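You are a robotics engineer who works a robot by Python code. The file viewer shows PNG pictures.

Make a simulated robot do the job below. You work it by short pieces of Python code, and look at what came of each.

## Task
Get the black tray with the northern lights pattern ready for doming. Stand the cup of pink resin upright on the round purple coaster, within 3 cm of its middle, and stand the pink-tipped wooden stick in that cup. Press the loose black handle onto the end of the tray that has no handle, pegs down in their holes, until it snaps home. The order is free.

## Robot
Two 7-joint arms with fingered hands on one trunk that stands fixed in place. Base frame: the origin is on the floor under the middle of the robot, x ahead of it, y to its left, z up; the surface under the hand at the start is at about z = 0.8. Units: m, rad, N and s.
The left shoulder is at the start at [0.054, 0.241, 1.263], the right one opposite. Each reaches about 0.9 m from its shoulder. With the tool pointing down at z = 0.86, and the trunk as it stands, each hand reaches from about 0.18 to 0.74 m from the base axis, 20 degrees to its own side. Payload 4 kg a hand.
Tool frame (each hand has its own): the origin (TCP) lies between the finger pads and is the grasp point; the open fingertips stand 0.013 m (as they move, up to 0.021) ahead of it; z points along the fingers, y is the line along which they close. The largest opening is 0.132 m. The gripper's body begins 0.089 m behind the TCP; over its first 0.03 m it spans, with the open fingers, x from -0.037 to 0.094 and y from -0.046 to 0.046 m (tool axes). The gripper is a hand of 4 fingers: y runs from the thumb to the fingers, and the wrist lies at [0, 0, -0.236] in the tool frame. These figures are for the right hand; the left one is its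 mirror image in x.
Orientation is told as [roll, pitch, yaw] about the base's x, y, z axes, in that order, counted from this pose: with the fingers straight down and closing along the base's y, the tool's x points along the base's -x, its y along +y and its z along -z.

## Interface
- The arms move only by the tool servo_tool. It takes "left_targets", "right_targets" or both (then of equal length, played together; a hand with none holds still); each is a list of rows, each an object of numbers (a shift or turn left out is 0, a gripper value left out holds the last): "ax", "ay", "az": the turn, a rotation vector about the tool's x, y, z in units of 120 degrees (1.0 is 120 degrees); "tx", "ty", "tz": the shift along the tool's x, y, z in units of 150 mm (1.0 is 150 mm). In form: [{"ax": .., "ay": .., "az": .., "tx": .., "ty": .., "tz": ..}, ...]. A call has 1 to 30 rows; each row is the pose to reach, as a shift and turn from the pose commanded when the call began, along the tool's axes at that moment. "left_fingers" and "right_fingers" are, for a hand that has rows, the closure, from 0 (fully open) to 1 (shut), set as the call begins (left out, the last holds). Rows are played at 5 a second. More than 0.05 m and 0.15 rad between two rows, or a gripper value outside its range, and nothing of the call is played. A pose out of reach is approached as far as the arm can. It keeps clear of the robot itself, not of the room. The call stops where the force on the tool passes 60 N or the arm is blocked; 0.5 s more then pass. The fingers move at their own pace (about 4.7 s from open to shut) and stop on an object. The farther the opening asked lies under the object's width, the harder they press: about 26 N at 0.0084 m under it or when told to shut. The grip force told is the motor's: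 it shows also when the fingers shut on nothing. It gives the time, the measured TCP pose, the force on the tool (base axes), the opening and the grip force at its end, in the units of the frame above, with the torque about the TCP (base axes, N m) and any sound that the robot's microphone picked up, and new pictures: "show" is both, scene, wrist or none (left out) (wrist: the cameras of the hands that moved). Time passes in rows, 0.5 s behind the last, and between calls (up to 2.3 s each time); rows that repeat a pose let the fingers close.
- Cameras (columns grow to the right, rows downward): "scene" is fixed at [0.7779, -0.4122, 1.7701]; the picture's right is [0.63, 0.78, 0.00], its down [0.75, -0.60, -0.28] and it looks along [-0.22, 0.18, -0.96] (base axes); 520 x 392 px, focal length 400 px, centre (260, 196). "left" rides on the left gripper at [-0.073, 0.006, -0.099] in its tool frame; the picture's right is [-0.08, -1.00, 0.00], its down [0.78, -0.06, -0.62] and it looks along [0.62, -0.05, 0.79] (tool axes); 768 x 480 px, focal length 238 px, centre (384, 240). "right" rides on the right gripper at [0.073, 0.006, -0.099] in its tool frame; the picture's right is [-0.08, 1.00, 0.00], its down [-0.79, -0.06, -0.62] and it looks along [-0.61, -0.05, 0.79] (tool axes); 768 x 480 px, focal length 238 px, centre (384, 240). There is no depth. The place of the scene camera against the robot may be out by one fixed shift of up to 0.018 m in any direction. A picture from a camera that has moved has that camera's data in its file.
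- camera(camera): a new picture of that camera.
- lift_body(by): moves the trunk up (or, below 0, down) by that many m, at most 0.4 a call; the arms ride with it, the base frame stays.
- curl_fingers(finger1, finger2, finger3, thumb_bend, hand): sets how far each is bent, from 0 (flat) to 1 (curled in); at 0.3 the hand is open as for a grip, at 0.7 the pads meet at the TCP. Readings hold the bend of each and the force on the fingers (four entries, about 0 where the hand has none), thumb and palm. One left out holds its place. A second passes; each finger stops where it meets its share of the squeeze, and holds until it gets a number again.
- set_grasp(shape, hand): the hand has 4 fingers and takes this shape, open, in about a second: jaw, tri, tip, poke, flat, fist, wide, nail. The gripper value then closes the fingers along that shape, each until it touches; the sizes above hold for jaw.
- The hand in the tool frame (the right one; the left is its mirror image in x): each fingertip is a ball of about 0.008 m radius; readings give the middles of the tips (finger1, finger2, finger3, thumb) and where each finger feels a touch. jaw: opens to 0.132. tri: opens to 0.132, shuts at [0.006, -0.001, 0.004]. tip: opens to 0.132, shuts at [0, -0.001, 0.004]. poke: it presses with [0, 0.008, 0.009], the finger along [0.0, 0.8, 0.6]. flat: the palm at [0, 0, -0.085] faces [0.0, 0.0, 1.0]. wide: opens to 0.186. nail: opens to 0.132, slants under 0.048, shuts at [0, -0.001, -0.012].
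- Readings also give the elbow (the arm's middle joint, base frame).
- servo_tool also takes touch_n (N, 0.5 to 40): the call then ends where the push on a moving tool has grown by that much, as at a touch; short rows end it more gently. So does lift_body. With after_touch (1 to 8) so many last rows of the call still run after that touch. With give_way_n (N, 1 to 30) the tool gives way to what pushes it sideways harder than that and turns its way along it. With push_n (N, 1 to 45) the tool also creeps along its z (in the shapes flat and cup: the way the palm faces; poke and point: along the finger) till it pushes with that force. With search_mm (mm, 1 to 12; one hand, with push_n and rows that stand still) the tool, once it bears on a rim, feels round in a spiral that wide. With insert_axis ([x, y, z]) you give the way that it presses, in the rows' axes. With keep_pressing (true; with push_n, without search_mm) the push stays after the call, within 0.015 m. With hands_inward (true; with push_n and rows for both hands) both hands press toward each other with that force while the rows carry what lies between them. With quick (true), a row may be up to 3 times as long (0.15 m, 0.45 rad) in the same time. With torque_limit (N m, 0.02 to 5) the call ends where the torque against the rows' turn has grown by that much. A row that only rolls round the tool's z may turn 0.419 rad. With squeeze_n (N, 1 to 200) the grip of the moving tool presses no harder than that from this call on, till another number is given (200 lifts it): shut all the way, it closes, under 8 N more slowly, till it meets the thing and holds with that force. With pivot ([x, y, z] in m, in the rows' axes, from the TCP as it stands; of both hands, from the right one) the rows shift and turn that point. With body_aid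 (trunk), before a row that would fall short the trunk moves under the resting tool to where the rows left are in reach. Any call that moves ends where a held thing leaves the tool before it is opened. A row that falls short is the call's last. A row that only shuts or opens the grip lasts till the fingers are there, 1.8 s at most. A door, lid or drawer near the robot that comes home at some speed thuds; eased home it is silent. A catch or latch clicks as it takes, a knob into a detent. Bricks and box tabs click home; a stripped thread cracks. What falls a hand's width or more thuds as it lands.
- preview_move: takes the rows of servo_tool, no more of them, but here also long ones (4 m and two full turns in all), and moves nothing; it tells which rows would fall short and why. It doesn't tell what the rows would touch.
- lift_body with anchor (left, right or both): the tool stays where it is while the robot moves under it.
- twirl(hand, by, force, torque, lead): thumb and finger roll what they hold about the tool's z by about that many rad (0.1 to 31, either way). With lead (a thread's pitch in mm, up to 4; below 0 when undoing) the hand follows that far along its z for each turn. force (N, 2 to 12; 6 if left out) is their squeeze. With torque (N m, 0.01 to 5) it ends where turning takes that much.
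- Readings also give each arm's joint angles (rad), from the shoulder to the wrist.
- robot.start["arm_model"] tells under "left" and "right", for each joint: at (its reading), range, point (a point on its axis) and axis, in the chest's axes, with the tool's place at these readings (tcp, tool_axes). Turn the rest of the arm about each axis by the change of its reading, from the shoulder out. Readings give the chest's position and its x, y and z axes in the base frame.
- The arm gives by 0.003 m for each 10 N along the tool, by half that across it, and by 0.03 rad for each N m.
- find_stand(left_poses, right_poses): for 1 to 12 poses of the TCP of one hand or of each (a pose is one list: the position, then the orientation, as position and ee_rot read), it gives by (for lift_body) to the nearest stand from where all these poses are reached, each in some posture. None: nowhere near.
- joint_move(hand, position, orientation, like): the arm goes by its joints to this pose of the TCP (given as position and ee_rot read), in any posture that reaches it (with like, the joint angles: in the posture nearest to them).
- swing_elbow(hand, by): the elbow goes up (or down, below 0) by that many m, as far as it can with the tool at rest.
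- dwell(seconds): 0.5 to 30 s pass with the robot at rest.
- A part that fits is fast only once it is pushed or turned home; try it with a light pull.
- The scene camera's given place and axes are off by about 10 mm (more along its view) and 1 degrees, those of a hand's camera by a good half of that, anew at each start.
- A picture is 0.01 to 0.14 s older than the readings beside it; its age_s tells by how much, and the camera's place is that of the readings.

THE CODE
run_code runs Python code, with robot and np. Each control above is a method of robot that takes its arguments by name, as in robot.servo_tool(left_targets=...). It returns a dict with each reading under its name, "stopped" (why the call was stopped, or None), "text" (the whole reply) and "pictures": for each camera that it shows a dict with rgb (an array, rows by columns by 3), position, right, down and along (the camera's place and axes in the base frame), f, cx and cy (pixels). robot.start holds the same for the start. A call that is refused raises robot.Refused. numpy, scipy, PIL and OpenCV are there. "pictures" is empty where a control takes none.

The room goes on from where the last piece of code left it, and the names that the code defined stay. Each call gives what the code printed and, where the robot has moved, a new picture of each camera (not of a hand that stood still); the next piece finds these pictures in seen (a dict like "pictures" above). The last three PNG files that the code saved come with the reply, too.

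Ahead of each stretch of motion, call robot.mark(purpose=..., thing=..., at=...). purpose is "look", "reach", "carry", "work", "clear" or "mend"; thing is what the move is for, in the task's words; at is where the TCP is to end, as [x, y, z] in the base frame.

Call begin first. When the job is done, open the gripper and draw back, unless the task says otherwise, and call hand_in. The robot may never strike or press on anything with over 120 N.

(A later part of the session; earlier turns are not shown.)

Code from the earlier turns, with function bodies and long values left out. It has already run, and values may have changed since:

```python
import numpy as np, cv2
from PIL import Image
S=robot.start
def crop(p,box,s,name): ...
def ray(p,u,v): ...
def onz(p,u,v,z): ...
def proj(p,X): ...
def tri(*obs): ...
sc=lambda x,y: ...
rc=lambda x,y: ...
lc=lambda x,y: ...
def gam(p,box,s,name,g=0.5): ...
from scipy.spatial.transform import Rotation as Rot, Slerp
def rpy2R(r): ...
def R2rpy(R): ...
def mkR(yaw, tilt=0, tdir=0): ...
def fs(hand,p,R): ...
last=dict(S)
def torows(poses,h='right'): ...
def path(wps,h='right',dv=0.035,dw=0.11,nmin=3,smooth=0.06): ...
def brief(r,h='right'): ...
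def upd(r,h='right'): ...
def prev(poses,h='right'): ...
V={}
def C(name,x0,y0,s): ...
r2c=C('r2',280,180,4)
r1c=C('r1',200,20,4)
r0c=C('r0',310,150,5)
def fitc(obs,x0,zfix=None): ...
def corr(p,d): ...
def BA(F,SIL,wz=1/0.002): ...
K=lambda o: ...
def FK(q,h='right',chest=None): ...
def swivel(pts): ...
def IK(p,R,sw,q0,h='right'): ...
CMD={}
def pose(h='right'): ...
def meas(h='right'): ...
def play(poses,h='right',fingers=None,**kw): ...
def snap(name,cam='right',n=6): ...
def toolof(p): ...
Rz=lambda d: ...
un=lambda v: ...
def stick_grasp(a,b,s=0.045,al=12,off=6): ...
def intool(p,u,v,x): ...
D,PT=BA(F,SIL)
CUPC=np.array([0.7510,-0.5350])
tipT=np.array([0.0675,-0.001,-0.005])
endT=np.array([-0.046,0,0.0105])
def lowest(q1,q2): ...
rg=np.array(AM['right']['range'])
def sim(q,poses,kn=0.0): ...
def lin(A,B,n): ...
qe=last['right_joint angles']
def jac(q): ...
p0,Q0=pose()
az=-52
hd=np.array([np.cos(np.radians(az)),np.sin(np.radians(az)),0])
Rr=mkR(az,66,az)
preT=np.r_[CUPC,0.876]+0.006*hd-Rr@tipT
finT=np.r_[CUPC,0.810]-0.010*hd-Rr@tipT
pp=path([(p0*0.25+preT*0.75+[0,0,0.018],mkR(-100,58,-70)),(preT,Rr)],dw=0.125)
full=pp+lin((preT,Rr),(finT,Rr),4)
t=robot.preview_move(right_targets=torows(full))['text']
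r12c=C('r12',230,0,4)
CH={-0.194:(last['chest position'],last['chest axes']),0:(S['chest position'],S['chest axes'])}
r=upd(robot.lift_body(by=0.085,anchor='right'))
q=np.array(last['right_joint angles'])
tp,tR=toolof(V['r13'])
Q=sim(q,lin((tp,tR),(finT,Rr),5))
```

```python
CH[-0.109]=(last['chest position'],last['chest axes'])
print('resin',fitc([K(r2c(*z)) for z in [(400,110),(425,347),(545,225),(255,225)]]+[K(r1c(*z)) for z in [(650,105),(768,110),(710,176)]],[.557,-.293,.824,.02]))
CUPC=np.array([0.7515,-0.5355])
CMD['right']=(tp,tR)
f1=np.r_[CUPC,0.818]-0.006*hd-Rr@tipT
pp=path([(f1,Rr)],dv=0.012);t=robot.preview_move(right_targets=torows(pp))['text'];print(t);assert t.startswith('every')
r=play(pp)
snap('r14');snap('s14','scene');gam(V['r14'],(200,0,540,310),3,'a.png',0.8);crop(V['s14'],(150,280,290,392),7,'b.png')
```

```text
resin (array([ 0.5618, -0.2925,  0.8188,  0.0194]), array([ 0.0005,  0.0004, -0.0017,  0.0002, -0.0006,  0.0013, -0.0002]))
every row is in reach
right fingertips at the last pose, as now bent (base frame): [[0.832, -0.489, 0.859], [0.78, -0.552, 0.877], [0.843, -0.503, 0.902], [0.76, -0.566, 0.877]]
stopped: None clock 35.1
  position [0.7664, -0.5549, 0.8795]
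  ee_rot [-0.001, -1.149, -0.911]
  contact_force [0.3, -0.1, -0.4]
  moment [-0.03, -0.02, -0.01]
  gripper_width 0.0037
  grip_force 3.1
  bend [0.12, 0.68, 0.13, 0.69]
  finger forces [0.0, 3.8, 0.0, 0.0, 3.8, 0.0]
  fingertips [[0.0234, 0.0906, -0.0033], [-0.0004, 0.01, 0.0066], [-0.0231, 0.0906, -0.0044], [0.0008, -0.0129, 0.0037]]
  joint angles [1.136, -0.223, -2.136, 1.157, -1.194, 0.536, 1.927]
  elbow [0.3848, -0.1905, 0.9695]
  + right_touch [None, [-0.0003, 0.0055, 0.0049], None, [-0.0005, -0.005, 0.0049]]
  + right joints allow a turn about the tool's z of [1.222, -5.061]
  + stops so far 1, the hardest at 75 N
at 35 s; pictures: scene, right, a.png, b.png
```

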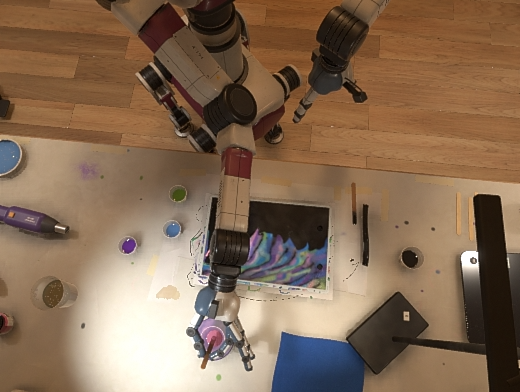

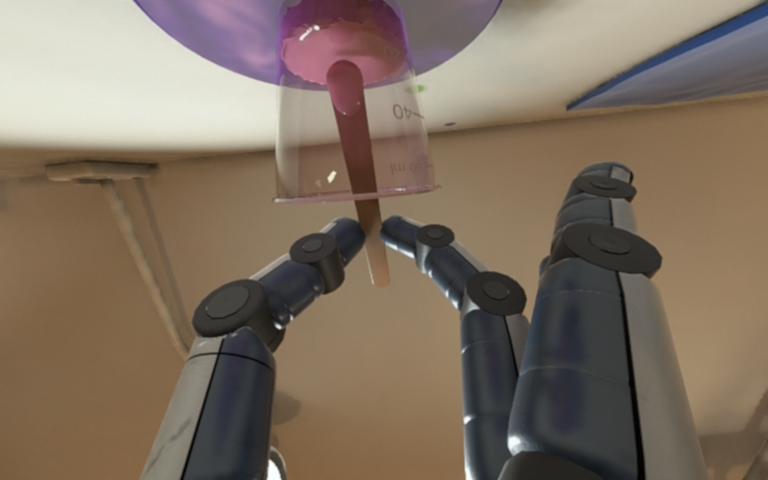

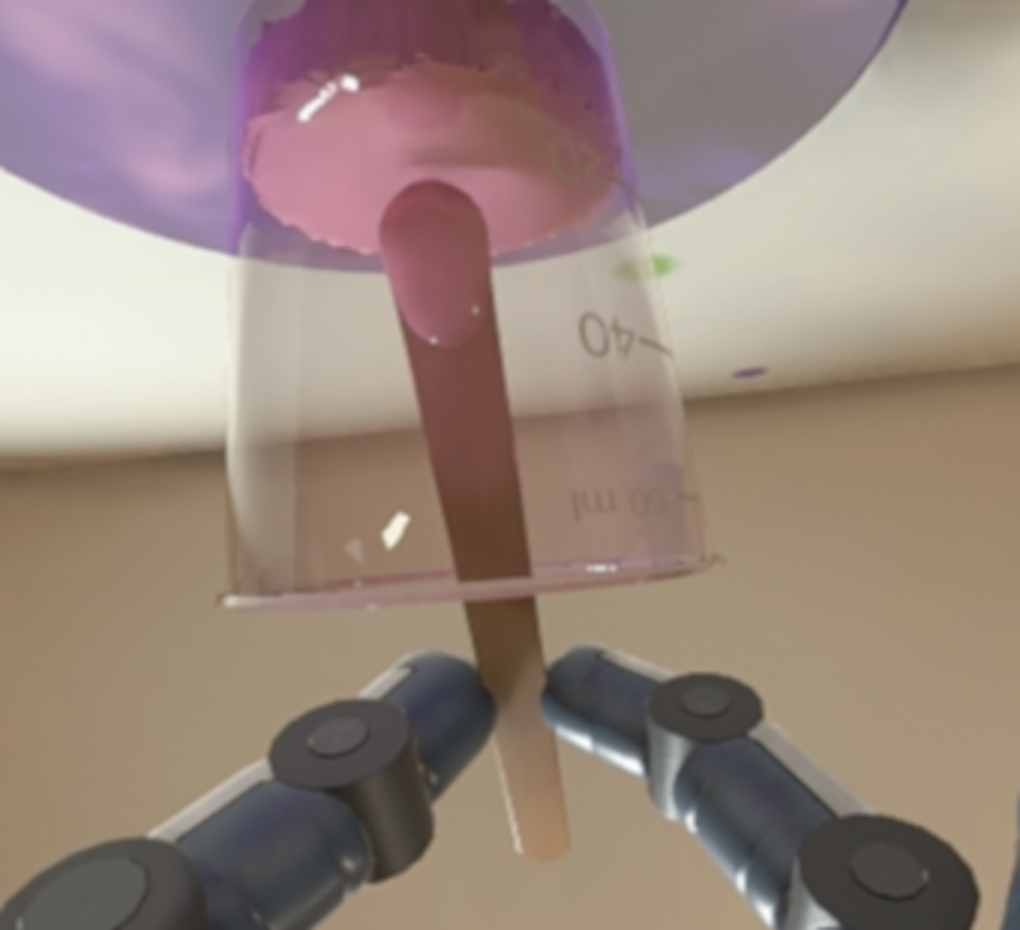

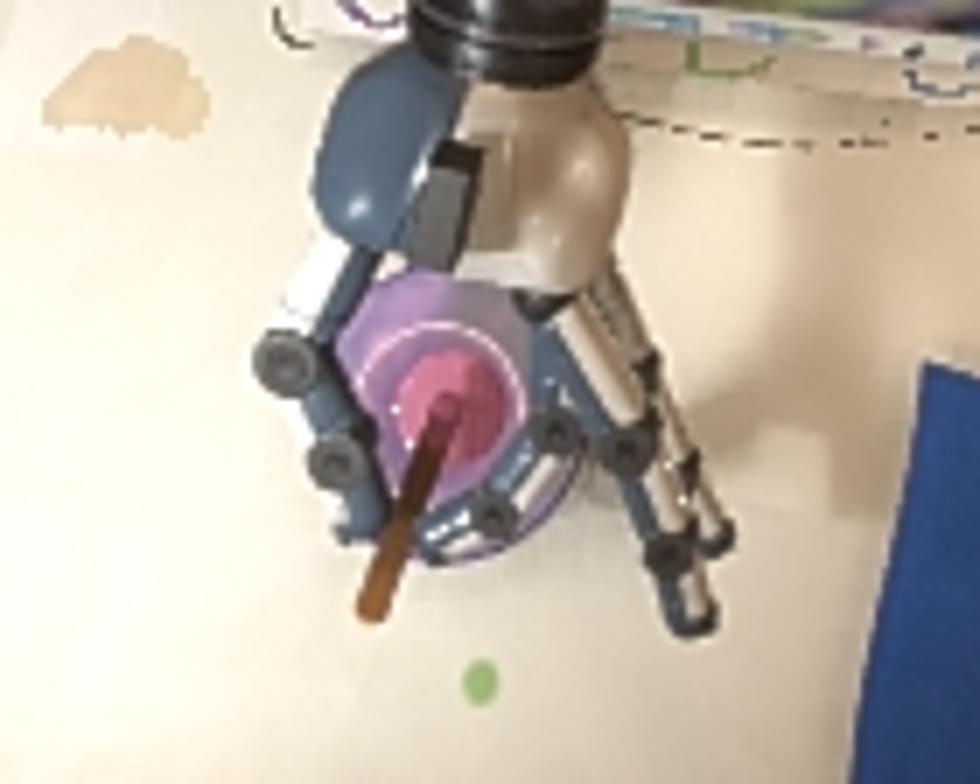

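```python
r14c=C('r14',200,0,3);s14=C('s14',150,280,7);tp,tR=toolof(V['r14'])
print('model tip',tp+tR@tipT,'end',tp+tR@endT)
tip=tri(K(r14c(432,180)),K(s14(450,392)));print(tip,tri(K(r14c(545,862)),K(s14(368,623))))
rc_=tri(K(r14c(470,582)),K(s14(437,412)));rs_=tri(K(r14c(432,168)),K(s14(455,408)));print('rim',rc_,'resin',rs_)
print('tip rel',(tip[0]-rs_[0])@hd,(tip[0]-rs_[0])@tR[:,1],tip[0][2]-rs_[0][2])
print('fingertip',tp+tR@[0,0.01,0.0066],tp+tR@[0,-0.013,0.004],'disc',tp+tR@[0.011,-0.025,-0.006],'cam corner',tp+tR@[0.094,0,-0.089])
```

```text
model tip [ 0.74595729 -0.53065217  0.81916896] end [ 0.78384581 -0.57819232  0.91626631]
(array([ 0.748 , -0.5334,  0.8173]), [0.0008, 0.0008]) (array([ 0.7865, -0.579 ,  0.9168]), [0.0011, 0.0011])
rim (array([ 0.7508, -0.5362,  0.8557]), [0.0005, 0.0005]) resin (array([ 0.7516, -0.5364,  0.8142]), [0.0008, 0.0008])
tip rel -0.004580413571992567 -0.001011595246907373 0.0030999999999999917
fingertip [ 0.77805212 -0.55428049  0.87594426] [ 0.75840237 -0.56646853  0.87699248] disc [ 0.74057245 -0.56301105  0.87106459] cam corner [ 0.69326021 -0.46083316  0.82954073]
at 35 s; pictures: none, as the robot has not moved
```

```python
CMD['right']=(tp,tR)
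f2=tp-0.003*hd-[0,0,0.007]
r=play(lin((tp,tR),(f2,tR),3))
snap('r15');gam(V['r15'],(200,0,540,310),3,'b.png',0.8)
assert r['right_finger forces'][1]>1.5 and not r['stopped']
robot.mark(purpose='clear',thing='pink-tipped wooden stick',at=f2.tolist())
r=play([(f2,tR)],fingers=0.78)
snap('r16');gam(V['r16'],(200,0,540,310),3,'a.png',0.8)
```

```text
stopped: None clock 36.3
  position [0.766, -0.5535, 0.8705]
  ee_rot [-0.001, -1.147, -0.911]
  contact_force [0.6, 0.0, -0.1]
  moment [-0.02, 0.0, 0.03]
  gripper_width 0.0037
  grip_force 3.5
  bend [0.12, 0.68, 0.13, 0.69]
  finger forces [0.0, 3.8, 0.0, 0.0, 3.9, 0.0]
  fingertips [[0.0234, 0.0906, -0.0033], [-0.0004, 0.01, 0.0066], [-0.0231, 0.0906, -0.0044], [0.0008, -0.0129, 0.0037]]
  joint angles [1.127, -0.227, -2.133, 1.152, -1.206, 0.524, 1.944]
  elbow [0.3843, -0.1864, 0.9669]
  + right_touch [None, [0.0005, 0.005, 0.0047], None, [0.0, -0.005, 0.0048]]
  + right joints allow a turn about the tool's z of [1.047, -5.061]
  + stops so far 1, the hardest at 75 N
stopped: None clock 38.2
  position [0.766, -0.5536, 0.8708]
  ee_rot [-0.001, -1.147, -0.911]
  contact_force [-0.4, 0.0, -0.6]
  moment [0.0, 0.03, -0.01]
  gripper_width 0.0303
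  grip_force 0.1
  bend [0.03, 0.61, 0.01, 0.61]
  finger forces [0.0, 0.1, 0.0, 0.0, 0.0, 0.1]
  fingertips [[0.0234, 0.1009, -0.0113], [0.0, 0.0224, 0.0043], [-0.0231, 0.1014, -0.0128], [-0.0006, -0.0241, 0.0027]]
  joint angles [1.127, -0.227, -2.133, 1.154, -1.206, 0.524, 1.944]
  elbow [0.3843, -0.1864, 0.9669]
  + right_mean force [0.23, -0.1, 0.0]
  + right joints allow a turn about the tool's z of [1.047, -5.061]
  + stops so far 1, the hardest at 75 N
at 38 s; pictures: scene, right, b.png, a.png
```

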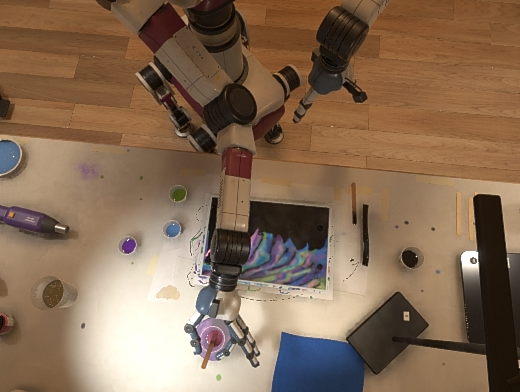

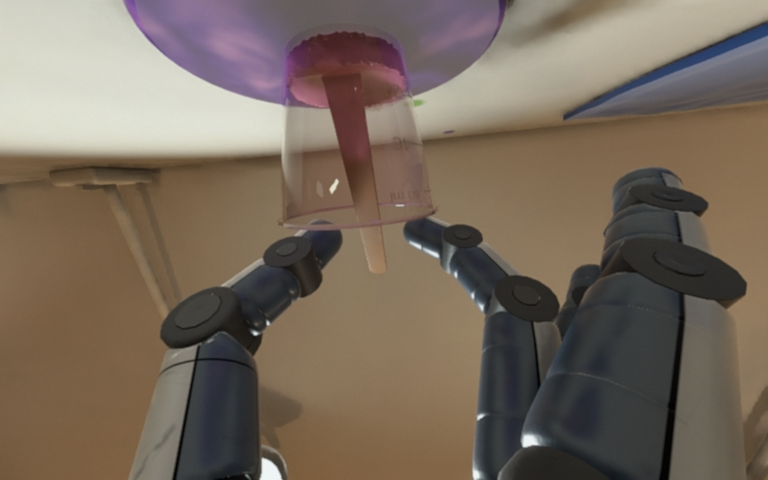

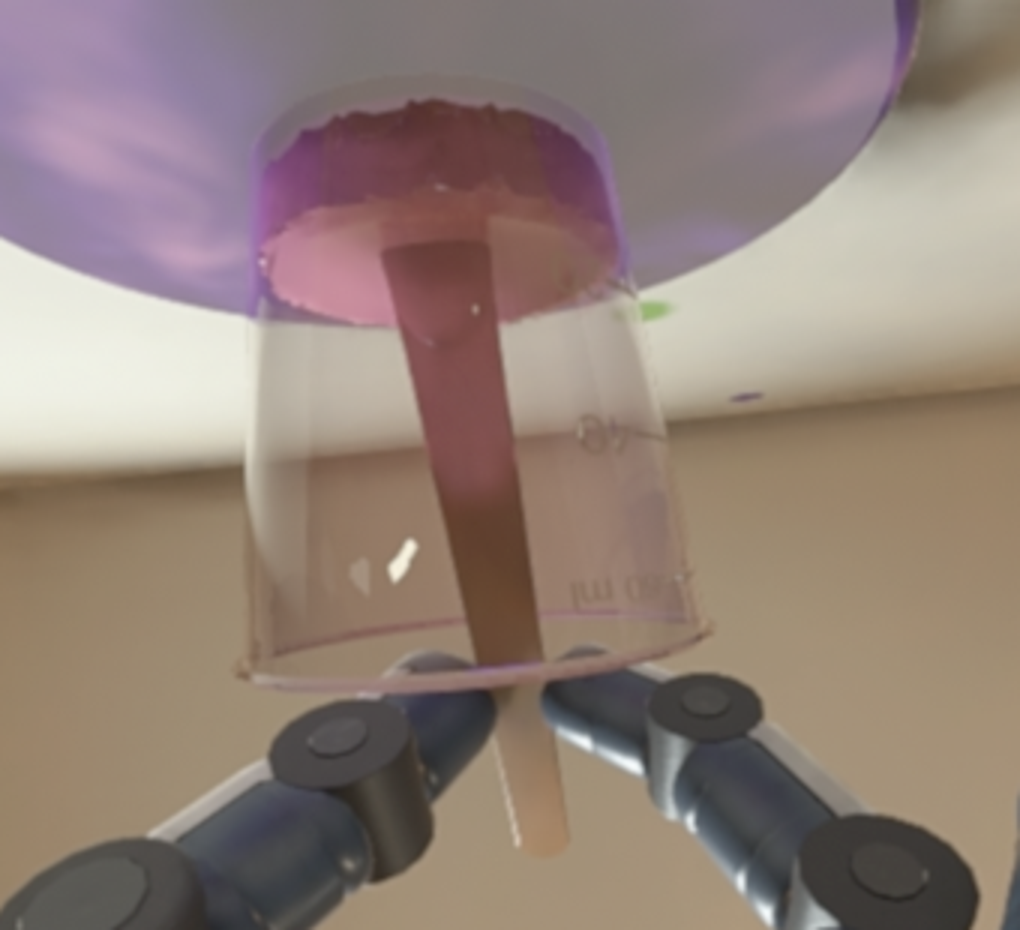

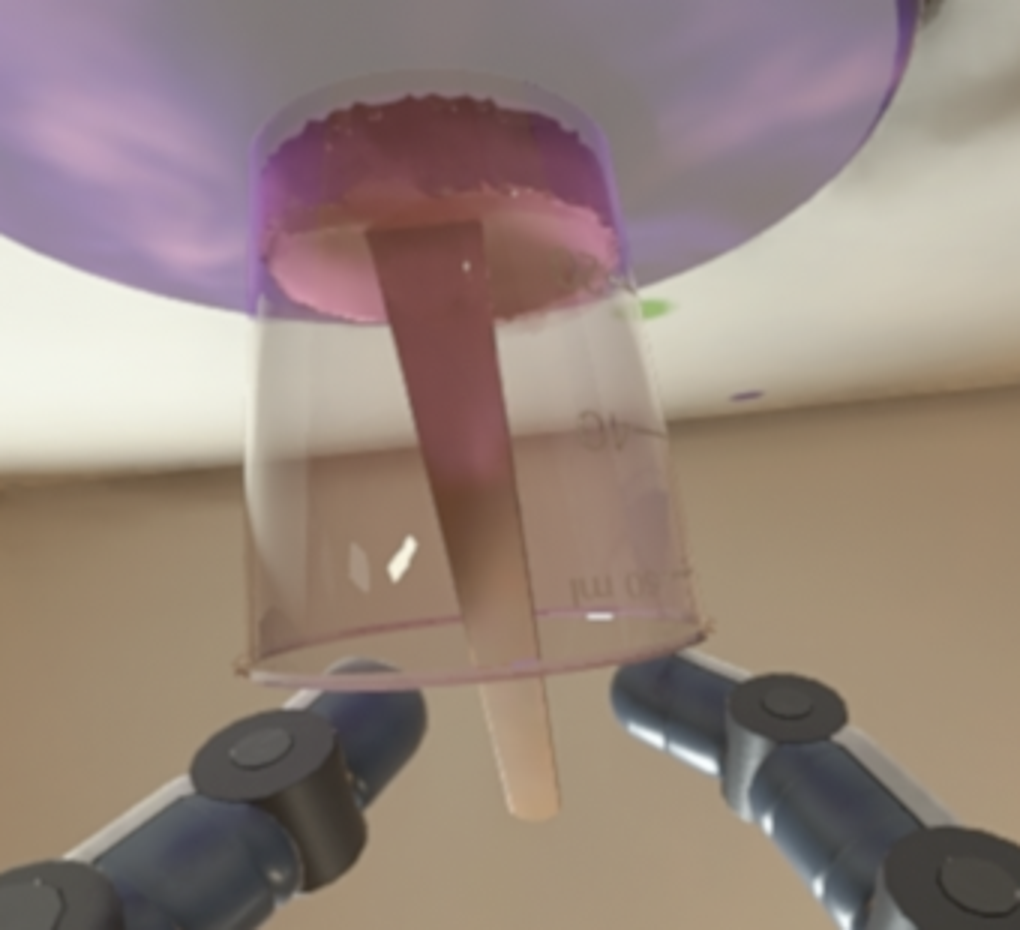

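```python
snap('s16','scene')
q=np.array(last['right_joint angles']);p0,Q0=pose()
Rup=mkR(-52,52,-52);up=p0-0.06*hd+[0,0,0.12]
ppu=path([(p0-0.008*hd+[0,0,0.035],Q0),(up,Rup)],dv=0.03);prev(ppu)
qu=sim(q,ppu)[-1];print(np.round(qu,2),swivel(FK(qu)[2]))
Rm=mkR(-35,22,-15);pm=np.array([0.70,-0.20,1.04])
for sw in (0,20,40):
    qm,e_,m=IK(pm,Rm,sw,[2.3,0,0.4,1.1,-0.5,-1.0,-0.5]);print(sw,qm,e_,m)
    for f in np.linspace(0,1,7):
        p_,R_,pts=FK(qu+(qm-qu)*f);print('   ',np.round(p_,3),[round((p_+R_@np.array(v))[2],3) for v in ([0.094,0,-0.089],[0.023,0.08,0.01],[0,-0.08,0.01])],np.round(pts[3],2),np.round(pts[5],2))
def chest(l):
    ks=sorted(CH);x=np.polyval(np.polyfit(ks,[CH[k][0][0] for k in ks],2),l);th=np.polyval(np.polyfit(ks,[np.arcsin(CH[k][1][2][0]) for k in ks],2),l)
    return [x,0,1.2637+l],Rot.from_euler('y',th).as_matrix().T.tolist()
keep=(last['chest position'],last['chest axes'])
for l in (-0.2,-0.22,-0.24):
    last['chest position'],last['chest axes']=chest(l);print(l,np.round(last['chest position'],3))
    for n,p,R in (('mid',pm+[0,0,l+0.109],Rm),('over',[0.79,-0.105,0.88],mkR(-43)),('handle',[0.79,-0.105,0.83],mkR(-43)),('holes',[0.746,-0.206,0.85],mkR(-43))):
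        print('  ',n,*IK(np.array(p),R,25,qm))
last['chest position'],last['chest axes']=keep
```

```text
7 rows: every row is in reach
right fingertips at the last pose, as now bent (base frame): [[0.794, -0.424, 0.98], [0.75, -0.494, 0.989], [0.812, -0.445, 1.017], [0.712, -0.522, 0.99]]
[ 1.28 -0.28 -2.27  1.47 -1.07  1.1   1.62] -130.05828597576
0 [ 2.64 -0.08  0.1   1.45 -0.23 -0.67 -0.68] 0.0 0.32
    [ 0.716 -0.533  0.997] [np.float64(0.976), np.float64(0.972), np.float64(0.992)] [ 0.4  -0.17  1.02] [ 0.61 -0.38  1.14]
    [ 0.717 -0.608  1.019] [np.float64(0.983), np.float64(1.001), np.float64(1.007)] [ 0.43 -0.18  1.08] [ 0.58 -0.46  1.14]
    [ 0.705 -0.648  1.014] [np.float64(0.968), np.float64(1.001), np.float64(0.998)] [ 0.44 -0.2   1.14] [ 0.57 -0.49  1.11]
    [ 0.699 -0.635  0.985] [np.float64(0.944), np.float64(0.974), np.float64(0.966)] [ 0.43 -0.21  1.21] [ 0.58 -0.46  1.09]
    [ 0.708 -0.55   0.956] [np.float64(0.937), np.float64(0.943), np.float64(0.938)] [ 0.41 -0.21  1.28] [ 0.6 -0.4  1.1]
    [ 0.722 -0.395  0.965] [np.float64(0.982), np.float64(0.951), np.float64(0.948)] [ 0.38 -0.21  1.34] [ 0.63 -0.29  1.16]
    [ 0.699 -0.197  1.038] [np.float64(1.088), np.float64(1.031), np.float64(1.019)] [ 0.33 -0.21  1.4 ] [ 0.61 -0.17  1.26]
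20 [ 2.59  0.14  0.37  1.45 -0.72 -0.78 -0.36] 0.0 0.38
    [ 0.716 -0.533  0.997] [np.float64(0.976), np.float64(0.972), np.float64(0.992)] [ 0.4  -0.17  1.02] [ 0.61 -0.38  1.14]
    [ 0.685 -0.64   0.993] [np.float64(0.963), np.float64(0.973), np.float64(0.983)] [ 0.43 -0.2   1.08] [ 0.57 -0.48  1.12]
    [ 0.651 -0.686  0.951] [np.float64(0.919), np.float64(0.935), np.float64(0.938)] [ 0.44 -0.22  1.14] [ 0.54 -0.52  1.08]
    [ 0.642 -0.655  0.894] [np.float64(0.874), np.float64(0.878), np.float64(0.88)] [ 0.44 -0.24  1.2 ] [ 0.55 -0.49  1.04]
    [ 0.668 -0.546  0.866] [np.float64(0.869), np.float64(0.849), np.float64(0.852)] [ 0.42 -0.26  1.26] [ 0.59 -0.41  1.04]
    [ 0.704 -0.38   0.91 ] [np.float64(0.941), np.float64(0.896), np.float64(0.895)] [ 0.39 -0.27  1.33] [ 0.62 -0.29  1.12]
    [ 0.699 -0.198  1.039] [np.float64(1.089), np.float64(1.032), np.float64(1.019)] [ 0.34 -0.28  1.39] [ 0.61 -0.18  1.26]
40 [ 2.48  0.33  0.66  1.45 -1.1  -0.97 -0.17] 0.0 0.49
    [ 0.716 -0.533  0.997] [np.float64(0.976), np.float64(0.972), np.float64(0.992)] [ 0.4  -0.17  1.02] [ 0.61 -0.38  1.14]
    [ 0.654 -0.666  0.965] [np.float64(0.938), np.float64(0.941), np.float64(0.958)] [ 0.43 -0.21  1.07] [ 0.56 -0.5   1.1 ]
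    [ 0.593 -0.711  0.887] [np.float64(0.866), np.float64(0.863), np.float64(0.881)] [ 0.44 -0.24  1.12] [ 0.52 -0.54  1.03]
    [ 0.579 -0.657  0.805] [np.float64(0.8), np.float64(0.78), np.float64(0.799)] [ 0.44 -0.27  1.18] [ 0.53 -0.5   0.97]
    [ 0.62  -0.523  0.779] [np.float64(0.8), np.float64(0.755), np.float64(0.774)] [ 0.42 -0.29  1.24] [ 0.57 -0.4   0.97]
    [ 0.681 -0.353  0.857] [np.float64(0.9), np.float64(0.84), np.float64(0.847)] [ 0.4  -0.31  1.3 ] [ 0.62 -0.28  1.07]
    [ 0.7   -0.2    1.039] [np.float64(1.089), np.float64(1.032), np.float64(1.02)] [ 0.36 -0.34  1.36] [ 0.61 -0.18  1.26]
-0.2 [0.142 0.    1.064]
   mid [ 3.    0.24  0.43  1.74 -0.92 -0.76 -0.14] 0.0 -0.03
   over [ 2.37 -0.08  0.5   0.61 -0.44 -1.38 -0.47] 0.0 0.32
   handle [ 2.31 -0.07  0.48  0.65 -0.46 -1.28 -0.46] 0.0 0.33
   holes [ 2.57  0.17  0.41  1.14 -0.5  -1.09 -0.49] 0.0 0.4
-0.22 [0.16  0.    1.044]
   mid [ 3.12  0.25  0.43  1.81 -0.94 -0.75 -0.1 ] 0.0 -0.15
   over [ 2.56 -0.04  0.51  0.79 -0.45 -1.33 -0.43] 0.0 0.36
   handle [ 2.5  -0.04  0.49  0.83 -0.46 -1.23 -0.41] 0.0 0.37
   holes [ 2.72  0.19  0.41  1.24 -0.5  -1.08 -0.46] 0.0 0.24
-0.24 [0.18  0.    1.024]
   mid [ 3.24  0.26  0.43  1.88 -0.96 -0.74 -0.06] 0.0 -0.27
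   over [ 2.74 -0.01  0.52  0.92 -0.45 -1.3  -0.39] 0.0 0.23
   handle [ 2.68 -0.    0.51  0.98 -0.47 -1.2  -0.37] 0.0 0.29
   holes [ 2.89  0.21  0.4   1.34 -0.5  -1.08 -0.44] 0.0 0.08
at 38 s; pictures: scene
```

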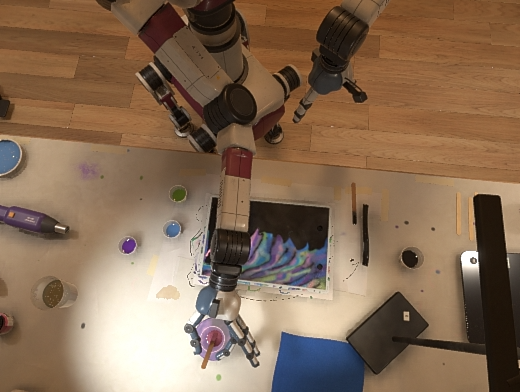

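```python
res=[]
ends=[]
for pm,tl in (([0.745,-0.19,1.03],20),([0.76,-0.18,1.04],28),([0.76,-0.22,1.04],28)):
    for sw in (-12,0):
        Rm=mkR(-38,tl,-15);qm,e_,m=IK(np.array(pm),Rm,sw,[2.6,0,0.1,1.2,-0.2,-0.7,-0.7])
        last['chest position'],last['chest axes']=chest(-0.21);ql=IK(np.array(pm)-[0,0,.101],Rm,sw,qm)[0];last['chest position'],last['chest axes']=keep
        ends.append((pm,tl,sw,qm,ql));print(pm,tl,sw,qm,ql)
for tl0 in (66,56,45):
  for bk in (0.0,0.05):
    for dz in (0.11,0.14):
        Rup=mkR(-52,tl0,-52);up=p0-bk*hd+[0,0,dz];qu=sim(q,lin((p0,Q0),(up,Rup),7))[-1]
        for pm,tl,sw,qm,ql in ends:
            W=[jac(qu+(qm-qu)*f)[:2] for f in np.linspace(0,1,13)];Pp=np.array([w[0] for w in W])
            low=min((w[0]+w[1]@np.array(v))[2] for w in W for v in ([0.094,0,-0.089],[0.023,0.08,0.01],[0,-0.08,0.01]))
            res.append((round(np.linalg.norm(np.diff(Pp,axis=0),axis=1).sum(),3),round(low,3),round(min(Pp[0,2],Pp[-1,2])-Pp[:,2].min(),3),round(Pp[:,1].min(),3),tl0,bk,dz,pm,tl,sw))
for x in sorted([x for x in res if x[1]>0.94 and x[2]<0.035])[:14]: print([float(v) if isinstance(v,np.floating) else v for v in x])
```

```text
[0.745, -0.19, 1.03] 20 -12 [ 2.47 -0.2  -0.09  1.16  0.11 -0.82 -0.84] [ 3.01 -0.22 -0.04  1.55  0.12 -0.65 -0.86]
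[0.745, -0.19, 1.03] 20 0 [ 2.48 -0.09  0.08  1.16 -0.18 -0.82 -0.68] [ 3.   -0.08  0.12  1.55 -0.22 -0.66 -0.61]
[0.76, -0.18, 1.04] 28 -12 [ 2.51 -0.23 -0.06  1.23  0.01 -0.65 -0.74] [ 3.04 -0.25  0.    1.6  -0.   -0.5  -0.72]
[0.76, -0.18, 1.04] 28 0 [ 2.51 -0.12  0.11  1.23 -0.31 -0.67 -0.54] [ 3.03 -0.1   0.15  1.6  -0.41 -0.53 -0.41]
[0.76, -0.22, 1.04] 28 -12 [ 2.52 -0.18 -0.11  1.26  0.07 -0.63 -0.85] [ 3.04 -0.2  -0.06  1.63  0.08 -0.47 -0.86]
[0.76, -0.22, 1.04] 28 0 [ 2.52 -0.06  0.06  1.26 -0.27 -0.64 -0.63] [ 3.04 -0.06  0.09  1.63 -0.36 -0.49 -0.52]
[0.462, 0.989, 0.0, -0.569, 45, 0.05, 0.14, [0.76, -0.22, 1.04], 28, -12]
[0.465, 0.959, 0.0, -0.573, 45, 0.05, 0.11, [0.76, -0.22, 1.04], 28, -12]
[0.47, 0.984, 0.002, -0.6, 45, 0.0, 0.14, [0.76, -0.22, 1.04], 28, 0]
[0.471, 0.983, 0.0, -0.601, 56, 0.0, 0.14, [0.76, -0.22, 1.04], 28, -12]
[0.472, 0.96, 0.028, -0.589, 45, 0.05, 0.14, [0.76, -0.22, 1.04], 28, 0]
[0.473, 0.945, 0.009, -0.593, 45, 0.05, 0.11, [0.76, -0.22, 1.04], 28, 0]
[0.474, 0.958, 0.0, -0.602, 45, 0.0, 0.11, [0.76, -0.22, 1.04], 28, 0]
[0.474, 0.989, 0.0, -0.55, 45, 0.05, 0.14, [0.76, -0.18, 1.04], 28, -12]
[0.477, 0.953, 0.0, -0.602, 56, 0.0, 0.11, [0.76, -0.22, 1.04], 28, -12]
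[0.477, 0.959, 0.0, -0.555, 45, 0.05, 0.11, [0.76, -0.18, 1.04], 28, -12]
[0.48, 0.983, 0.001, -0.585, 56, 0.0, 0.14, [0.76, -0.18, 1.04], 28, -12]
[0.484, 0.953, 0.0, -0.587, 56, 0.0, 0.11, [0.76, -0.18, 1.04], 28, -12]
[0.489, 0.954, 0.031, -0.571, 45, 0.05, 0.14, [0.76, -0.18, 1.04], 28, 0]
[0.49, 0.981, 0.002, -0.582, 45, 0.0, 0.14, [0.76, -0.18, 1.04], 28, 0]
at 38 s; pictures: none, as the robot has not moved
```

```python
for o in ([r0c(690,350),r1c(850,318),r2c(570,122)],[r0c(645,380),r1c(812,348),r2c(538,158)]):
    X,er=tri(*[K(z) for z in o]);X[2]=2*0.814-X[2];print(X,er,proj(corr(V['s0'],D['s']),X))
for z in (1.3,1.35,1.4,1.45): print(z,np.round(onz(*K((V['s0'],488,196)),z),3),np.round(onz(*K((V['s0'],502,390)),z),3))
gam(V['s0'],(380,180,520,392),5,'a.png',0.5)
```

```text
[ 0.8742 -0.1619  1.3293] [0.005, 0.0008, 0.0057] [476.05791961 234.24453102]
[ 0.8953 -0.195   1.316 ] [0.0096, 0.0022, 0.0117] [464.74860153 267.544889  ]
1.3 [ 0.855 -0.097  1.3  ] [ 1.018 -0.257  1.3  ]
1.35 [ 0.849 -0.129  1.35 ] [ 0.995 -0.273  1.35 ]
1.4 [ 0.842 -0.16   1.4  ] [ 0.972 -0.288  1.4  ]
1.45 [ 0.836 -0.192  1.45 ] [ 0.949 -0.304  1.45 ]
at 38 s; pictures: a.png
```

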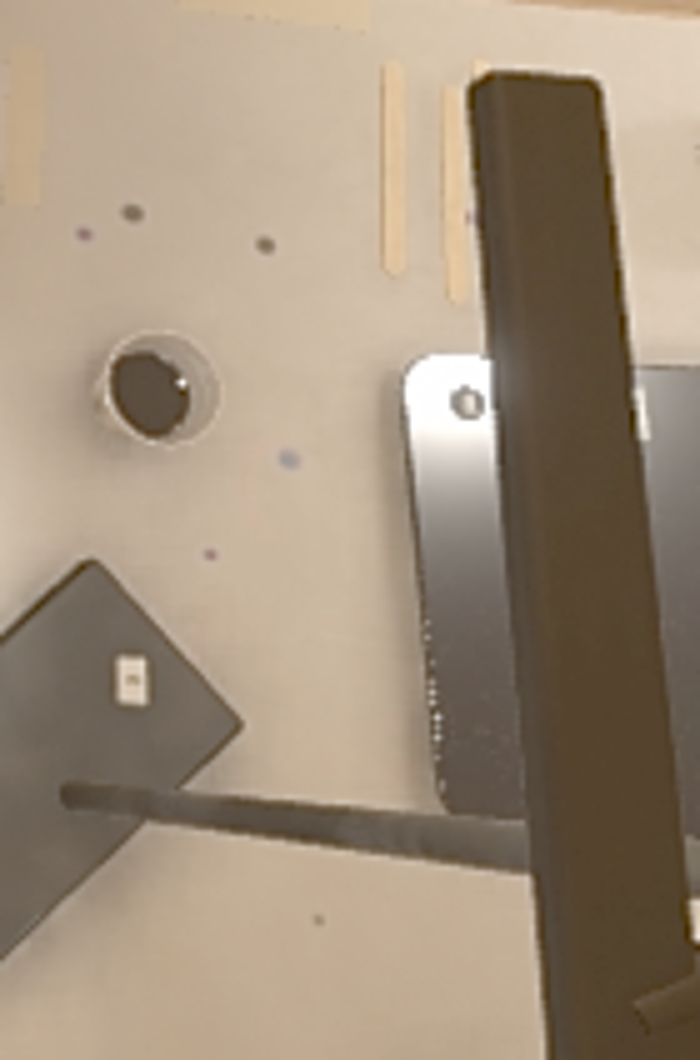

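```python
Rup=mkR(-52,48,-52);up=p0-0.05*hd+[0,0,0.13]
ppu=path([(p0-0.008*hd+[0,0,0.04],Q0),(up,Rup)],dv=0.03);t=robot.preview_move(right_targets=torows(ppu))['text'];print(t);assert t.startswith('every')
pm=np.array([0.755,-0.165,1.025]);Rm=mkR(-38,12,-15);qm,e_,m=IK(pm,Rm,0,[2.3,-0.1,0.1,0.7,-0.2,-1.2,-0.7]);print(qm,e_,m,FK(qm)[2][5])
last['chest position'],last['chest axes']=chest(-0.205);print('after lowering',IK(pm-[0,0,.096],Rm,0,qm));last['chest position'],last['chest axes']=keep
def swingcheck(qu,qm):
    W=[jac(qu+(qm-qu)*f)[:2] for f in np.linspace(0,1,15)];Pp=np.array([w[0] for w in W])
    low=min((w[0]+w[1]@np.array(v))[2] for w in W for v in ([0.094,0,-0.089],[0.023,0.08,0.01],[0,-0.08,0.01]));print('low',low,Pp.min(0),Pp.max(0));return low
assert swingcheck(sim(q,ppu)[-1],qm)>0.93 and e_<0.002
robot.mark(purpose='clear',thing='pink-tipped wooden stick',at=up.tolist())
r=robot.set_grasp(shape='jaw',hand='right');last.update(r)
r=play(ppu,fingers=0.70,squeeze_n=200)
assert swingcheck(np.array(r['right_joint angles']),qm)>0.925
robot.mark(purpose='reach',thing='loose black handle',at=[0.79,-0.105,0.83])
r=upd(robot.joint_move(hand='right',position=pm.tolist(),orientation=R2rpy(Rm).tolist(),like=qm.tolist()));CMD['right']=(pm,Rm)
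snap('r17');snap('s17','scene');gam(V['r17'],(230,0,560,240),4,'a.png',0.7)
```

```text
every row is in reach
right fingertips at the last pose, as now bent (base frame): [[0.8, -0.432, 0.992], [0.756, -0.501, 0.999], [0.819, -0.455, 1.027], [0.718, -0.529, 1.0]]
[ 2.32 -0.12  0.08  0.83 -0.09 -1.11 -0.73] 0.0 0.28 [ 0.70724636 -0.15274812  1.25987454]
after lowering (array([ 2.86, -0.11,  0.12,  1.3 , -0.11, -0.9 , -0.69]), 0.0, 0.11)
low 0.9209550784975471 [ 0.72885073 -0.56813053  0.95244941] [ 0.81466154 -0.16429225  1.02910022]
Traceback (most recent call last):
  File "code42", line 9, in <module>
    assert swingcheck(sim(q,ppu)[-1],qm)>0.93 and e_<0.002
           ^^^^^^^^^^^^^^^^^^^^^^^^^^^^^^^^^^^^^^^^^^^^^^^
AssertionError
at 38 s; pictures: scene
```

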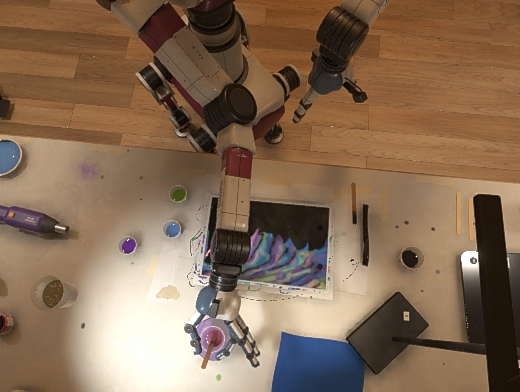

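```python
Rup=mkR(-52,43,-52);up=p0-0.045*hd+[0,0,0.13]
ppu=path([(p0-0.008*hd+[0,0,0.04],Q0),(up,Rup)],dv=0.03);t=robot.preview_move(right_targets=torows(ppu))['text'];print(t);assert t.startswith('every')
qm,e_,m=IK(pm,Rm,-10,qm);print(qm,e_,m)
last['chest position'],last['chest axes']=chest(-0.205);print('after lowering',IK(pm-[0,0,.096],Rm,-10,qm));last['chest position'],last['chest axes']=keep
assert swingcheck(sim(q,ppu)[-1],qm)>0.93 and e_<0.002
robot.mark(purpose='clear',thing='pink-tipped wooden stick',at=up.tolist())
r=robot.set_grasp(shape='jaw',hand='right');last.update(r)
r=play(ppu,fingers=0.70,squeeze_n=200)
assert swingcheck(np.array(r['right_joint angles']),qm)>0.925
robot.mark(purpose='reach',thing='loose black handle',at=[0.79,-0.105,0.83])
r=upd(robot.joint_move(hand='right',position=pm.tolist(),orientation=R2rpy(Rm).tolist(),like=qm.tolist()));CMD['right']=(pm,Rm)
snap('r17');snap('s17','scene');gam(V['r17'],(230,0,560,240),4,'a.png',0.7)
```

```text
every row is in reach
right fingertips at the last pose, as now bent (base frame): [[0.803, -0.435, 0.994], [0.759, -0.505, 0.998], [0.824, -0.46, 1.026], [0.721, -0.533, 1.0]]
[ 2.32 -0.19 -0.08  0.83  0.1  -1.12 -0.81] 0.0 0.21
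after lowering (array([ 2.87, -0.21, -0.02,  1.3 ,  0.11, -0.9 , -0.83]), 0.0, 0.1)
low 0.9716011005754052 [ 0.73690673 -0.53183358  0.99135729] [ 0.84949905 -0.16392755  1.03676172]
stopped: None clock 41.0
  position [0.7378, -0.5171, 1.0021]
  ee_rot [-0.008, -0.754, -0.894]
  contact_force [-0.5, 0.2, 0.1]
  moment [0.0, 0.02, 0.0]
  gripper_width 0.0436
  grip_force 8.2
  bend [0.59, 0.59, 0.59, 0.56]
  finger forces [0.0, 0.1, 0.0, 0.0, 0.1, 0.1]
  fingertips [[0.0233, 0.0262, 0.0052], [-0.001, 0.0258, 0.0044], [-0.0235, 0.0263, 0.0049], [-0.0002, -0.0325, 0.0028]]
  joint angles [1.464, -0.264, -2.122, 1.288, -1.182, 1.178, 1.595]
  elbow [0.4221, -0.1752, 1.0746]
  + right joints allow a turn about the tool's z of [1.222, -4.712]
  + stops so far 1, the hardest at 75 N
low 0.9720218153179503 [ 0.7366686  -0.53263892  0.9920843 ] [ 0.84828518 -0.16402755  1.0375207 ]
stopped: None clock 45.3
  position [0.7554, -0.1658, 1.0242]
  ee_rot [0.081, -0.19, -0.673]
  contact_force [-0.4, -0.8, 0.7]
  moment [0.02, -0.01, 0.01]
  gripper_width 0.0385
  grip_force 0.0
  bend [0.58, 0.58, 0.58, 0.58]
  finger forces [0.0, 0.0, 0.0, 0.0, 0.0, 0.0]
  fingertips [[0.0237, 0.0279, 0.0056], [0.0006, 0.0277, 0.0055], [-0.023, 0.0285, 0.005], [-0.0005, -0.0295, 0.0044]]
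  joint angles [2.307, -0.183, -0.073, 0.822, 0.089, -1.122, -0.808]
  elbow [0.3942, -0.1814, 1.3041]
  + stops so far 1, the hardest at 75 N
at 45 s; pictures: scene, right, a.png
```

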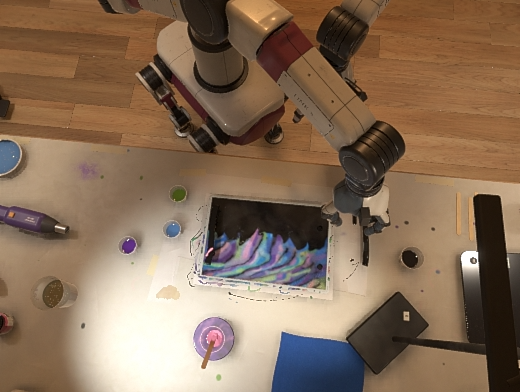

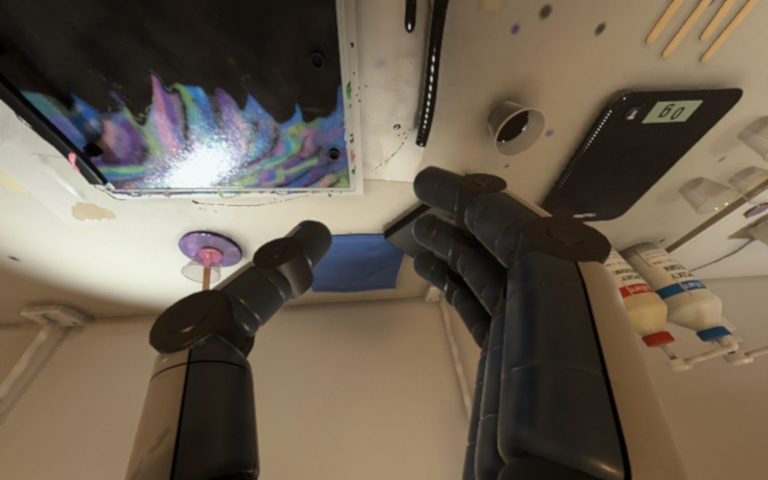

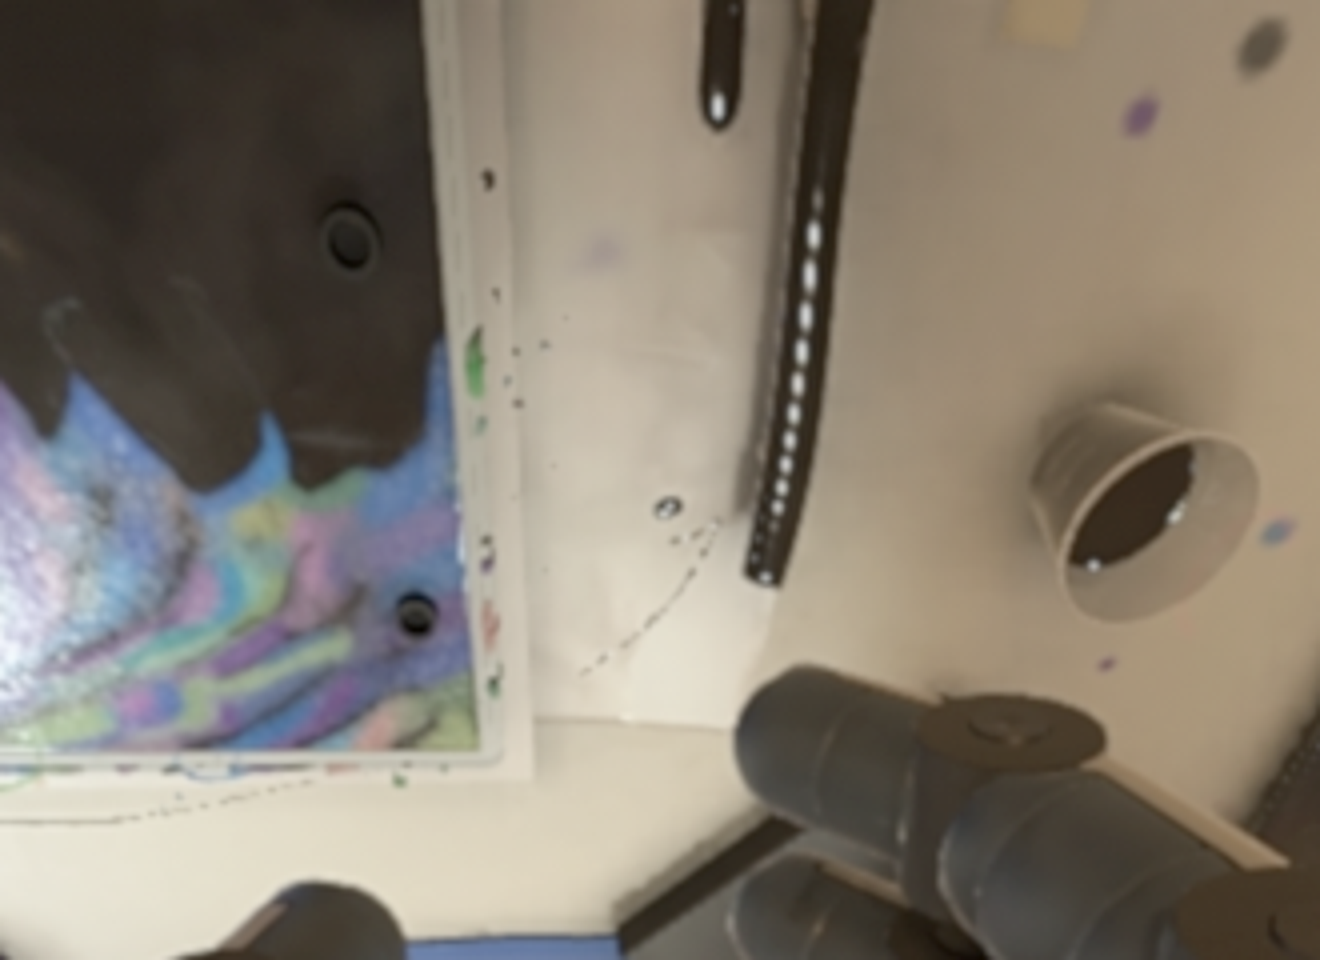

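```python
q=np.array(last['right_joint angles']);keep=(last['chest position'],last['chest axes']);print(keep,last['trunk travel left (down, up)'])
pq,Rq,_=FK(q);qq=q
for l in np.linspace(-0.109,-0.199,10)[1:]:
    last['chest position'],last['chest axes']=chest(l);qq=sim(qq,[(pq+[0,0,l+0.109],Rq)])[-1]
last['chest position'],last['chest axes']=keep;print(np.round(qq,2))
assert qq[0]<2.84 and qq[1]>-0.25
robot.mark(purpose='reach',thing='loose black handle',at=[0.79,-0.105,0.83])
r=upd(robot.lift_body(by=-0.09,touch_n=5));CMD.pop('right')
print(r['chest position'],r['chest axes'],r['trunk travel left (down, up)'],r['left_position'])
snap('r18');snap('s18','scene');gam(V['r18'],(200,0,560,260),4,'a.png',0.6)
```

```text
([0.0732, -0.0005, 1.1542], [[0.9855, 0.0, -0.1696], [0.0, 1.0, 0.0001], [0.1696, -0.0001, 0.9855]]) [-0.165, 0.186]
[ 2.83 -0.21 -0.03  1.28  0.12 -0.91 -0.83]
stopped: None clock 51.8
  position [0.756, -0.1648, 0.9345]
  ee_rot [0.081, -0.19, -0.673]
  contact_force [-0.2, 0.0, -0.1]
  moment [0.0, 0.02, 0.01]
  gripper_width 0.0385
  grip_force 0.1
  bend [0.58, 0.58, 0.58, 0.58]
  finger forces [0.1, 0.0, 0.0, 0.1, 0.0, 0.1]
  fingertips [[0.0237, 0.0279, 0.0056], [0.0006, 0.0277, 0.0055], [-0.023, 0.0285, 0.005], [-0.0005, -0.0295, 0.0044]]
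  joint angles [2.812, -0.126, 0.093, 1.264, -0.073, -0.918, -0.712]
  elbow [0.4161, -0.1962, 1.2823]
  + stops so far 1, the hardest at 75 N
[0.1395, -0.0004, 1.0648] [[0.907, 0.0, -0.4212], [0.0, 1.0, 0.0], [0.4212, 0.0, 0.907]] [-0.075, 0.276] [0.4895, 0.0005, 0.8649]
at 52 s; pictures: scene, right, left, a.png
```

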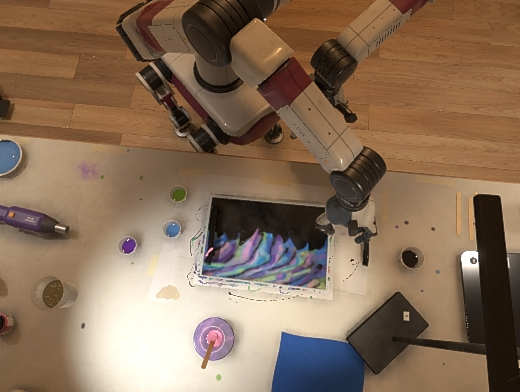

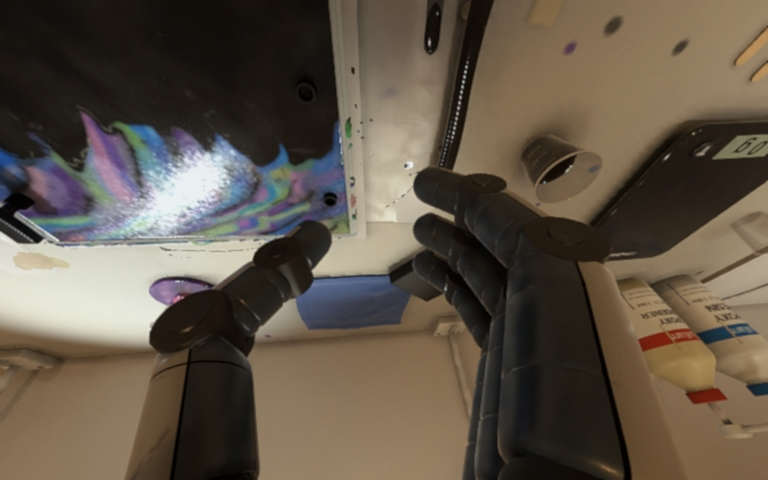

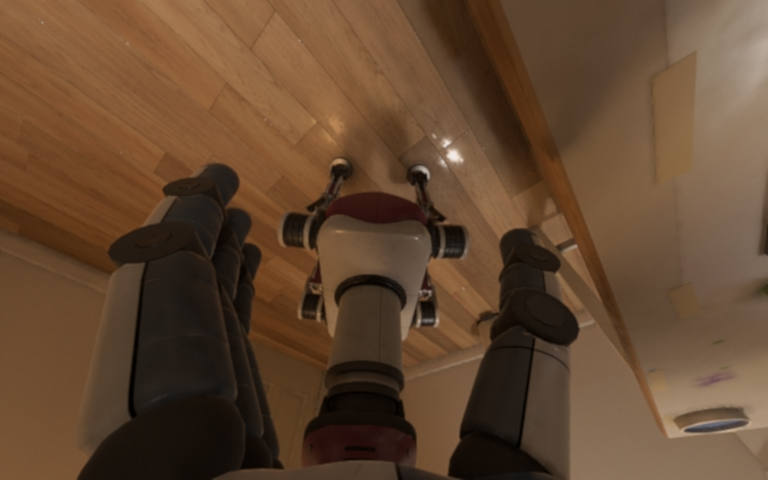

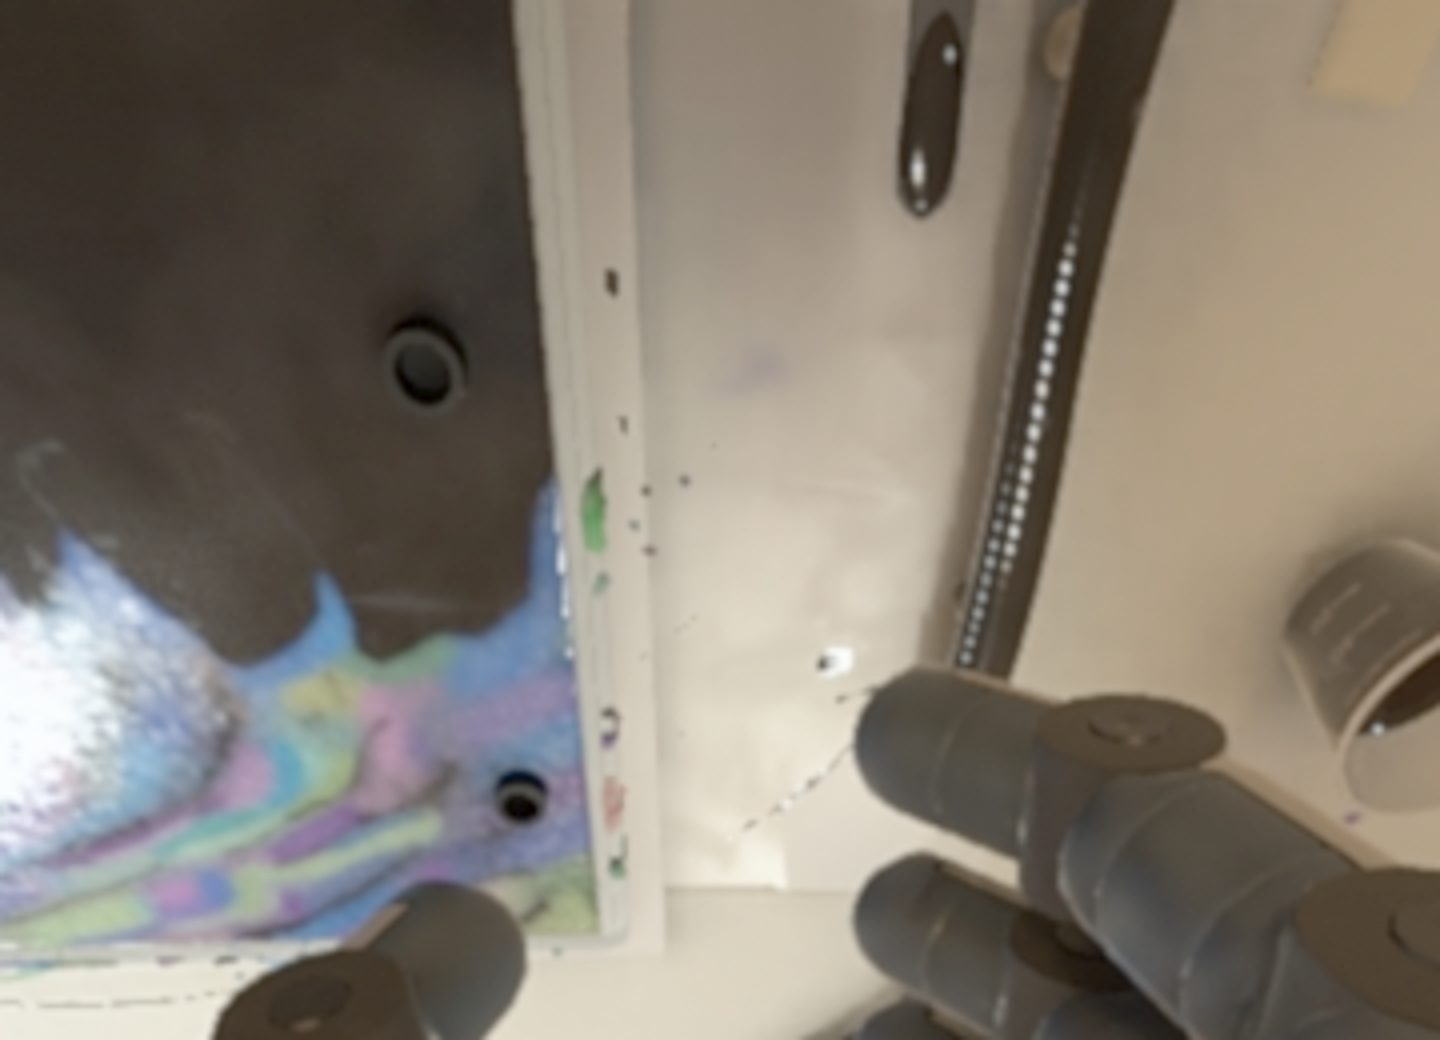

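```python
gam(V['r1'],(425,140,515,210),14,'a.png',0.6)
def tile(items,name,s=10,g=0.5):
    ims=[]
    for n,cx,cy,hw in items:
        a=(255*(V[n]['rgb']/255.)**g).astype(np.uint8);im=Image.fromarray(a).crop((cx-hw,cy-hw,cx+hw,cy+hw)).resize((400,400),Image.BICUBIC);ims.append(np.array(im))
    while len(ims)%3: ims.append(ims[0]*0)
    Image.fromarray(np.vstack([np.hstack(ims[i:i+3]) for i in range(0,len(ims),3)])).save(name)
tile([('r18',306,92,20),('r18',330,200,20),('r17',318,60,20),('r17',334,154,20),('r2',432,390,20),('r3',422,350,20),('r1',440,145,10),('r1',404,175,10),('r3',490,360,20)],'b.png')
gam(V['r11'],(150,100,410,200),5,'c.png',0.45)
```

```text
at 52 s; pictures: a.png, b.png, c.png
```

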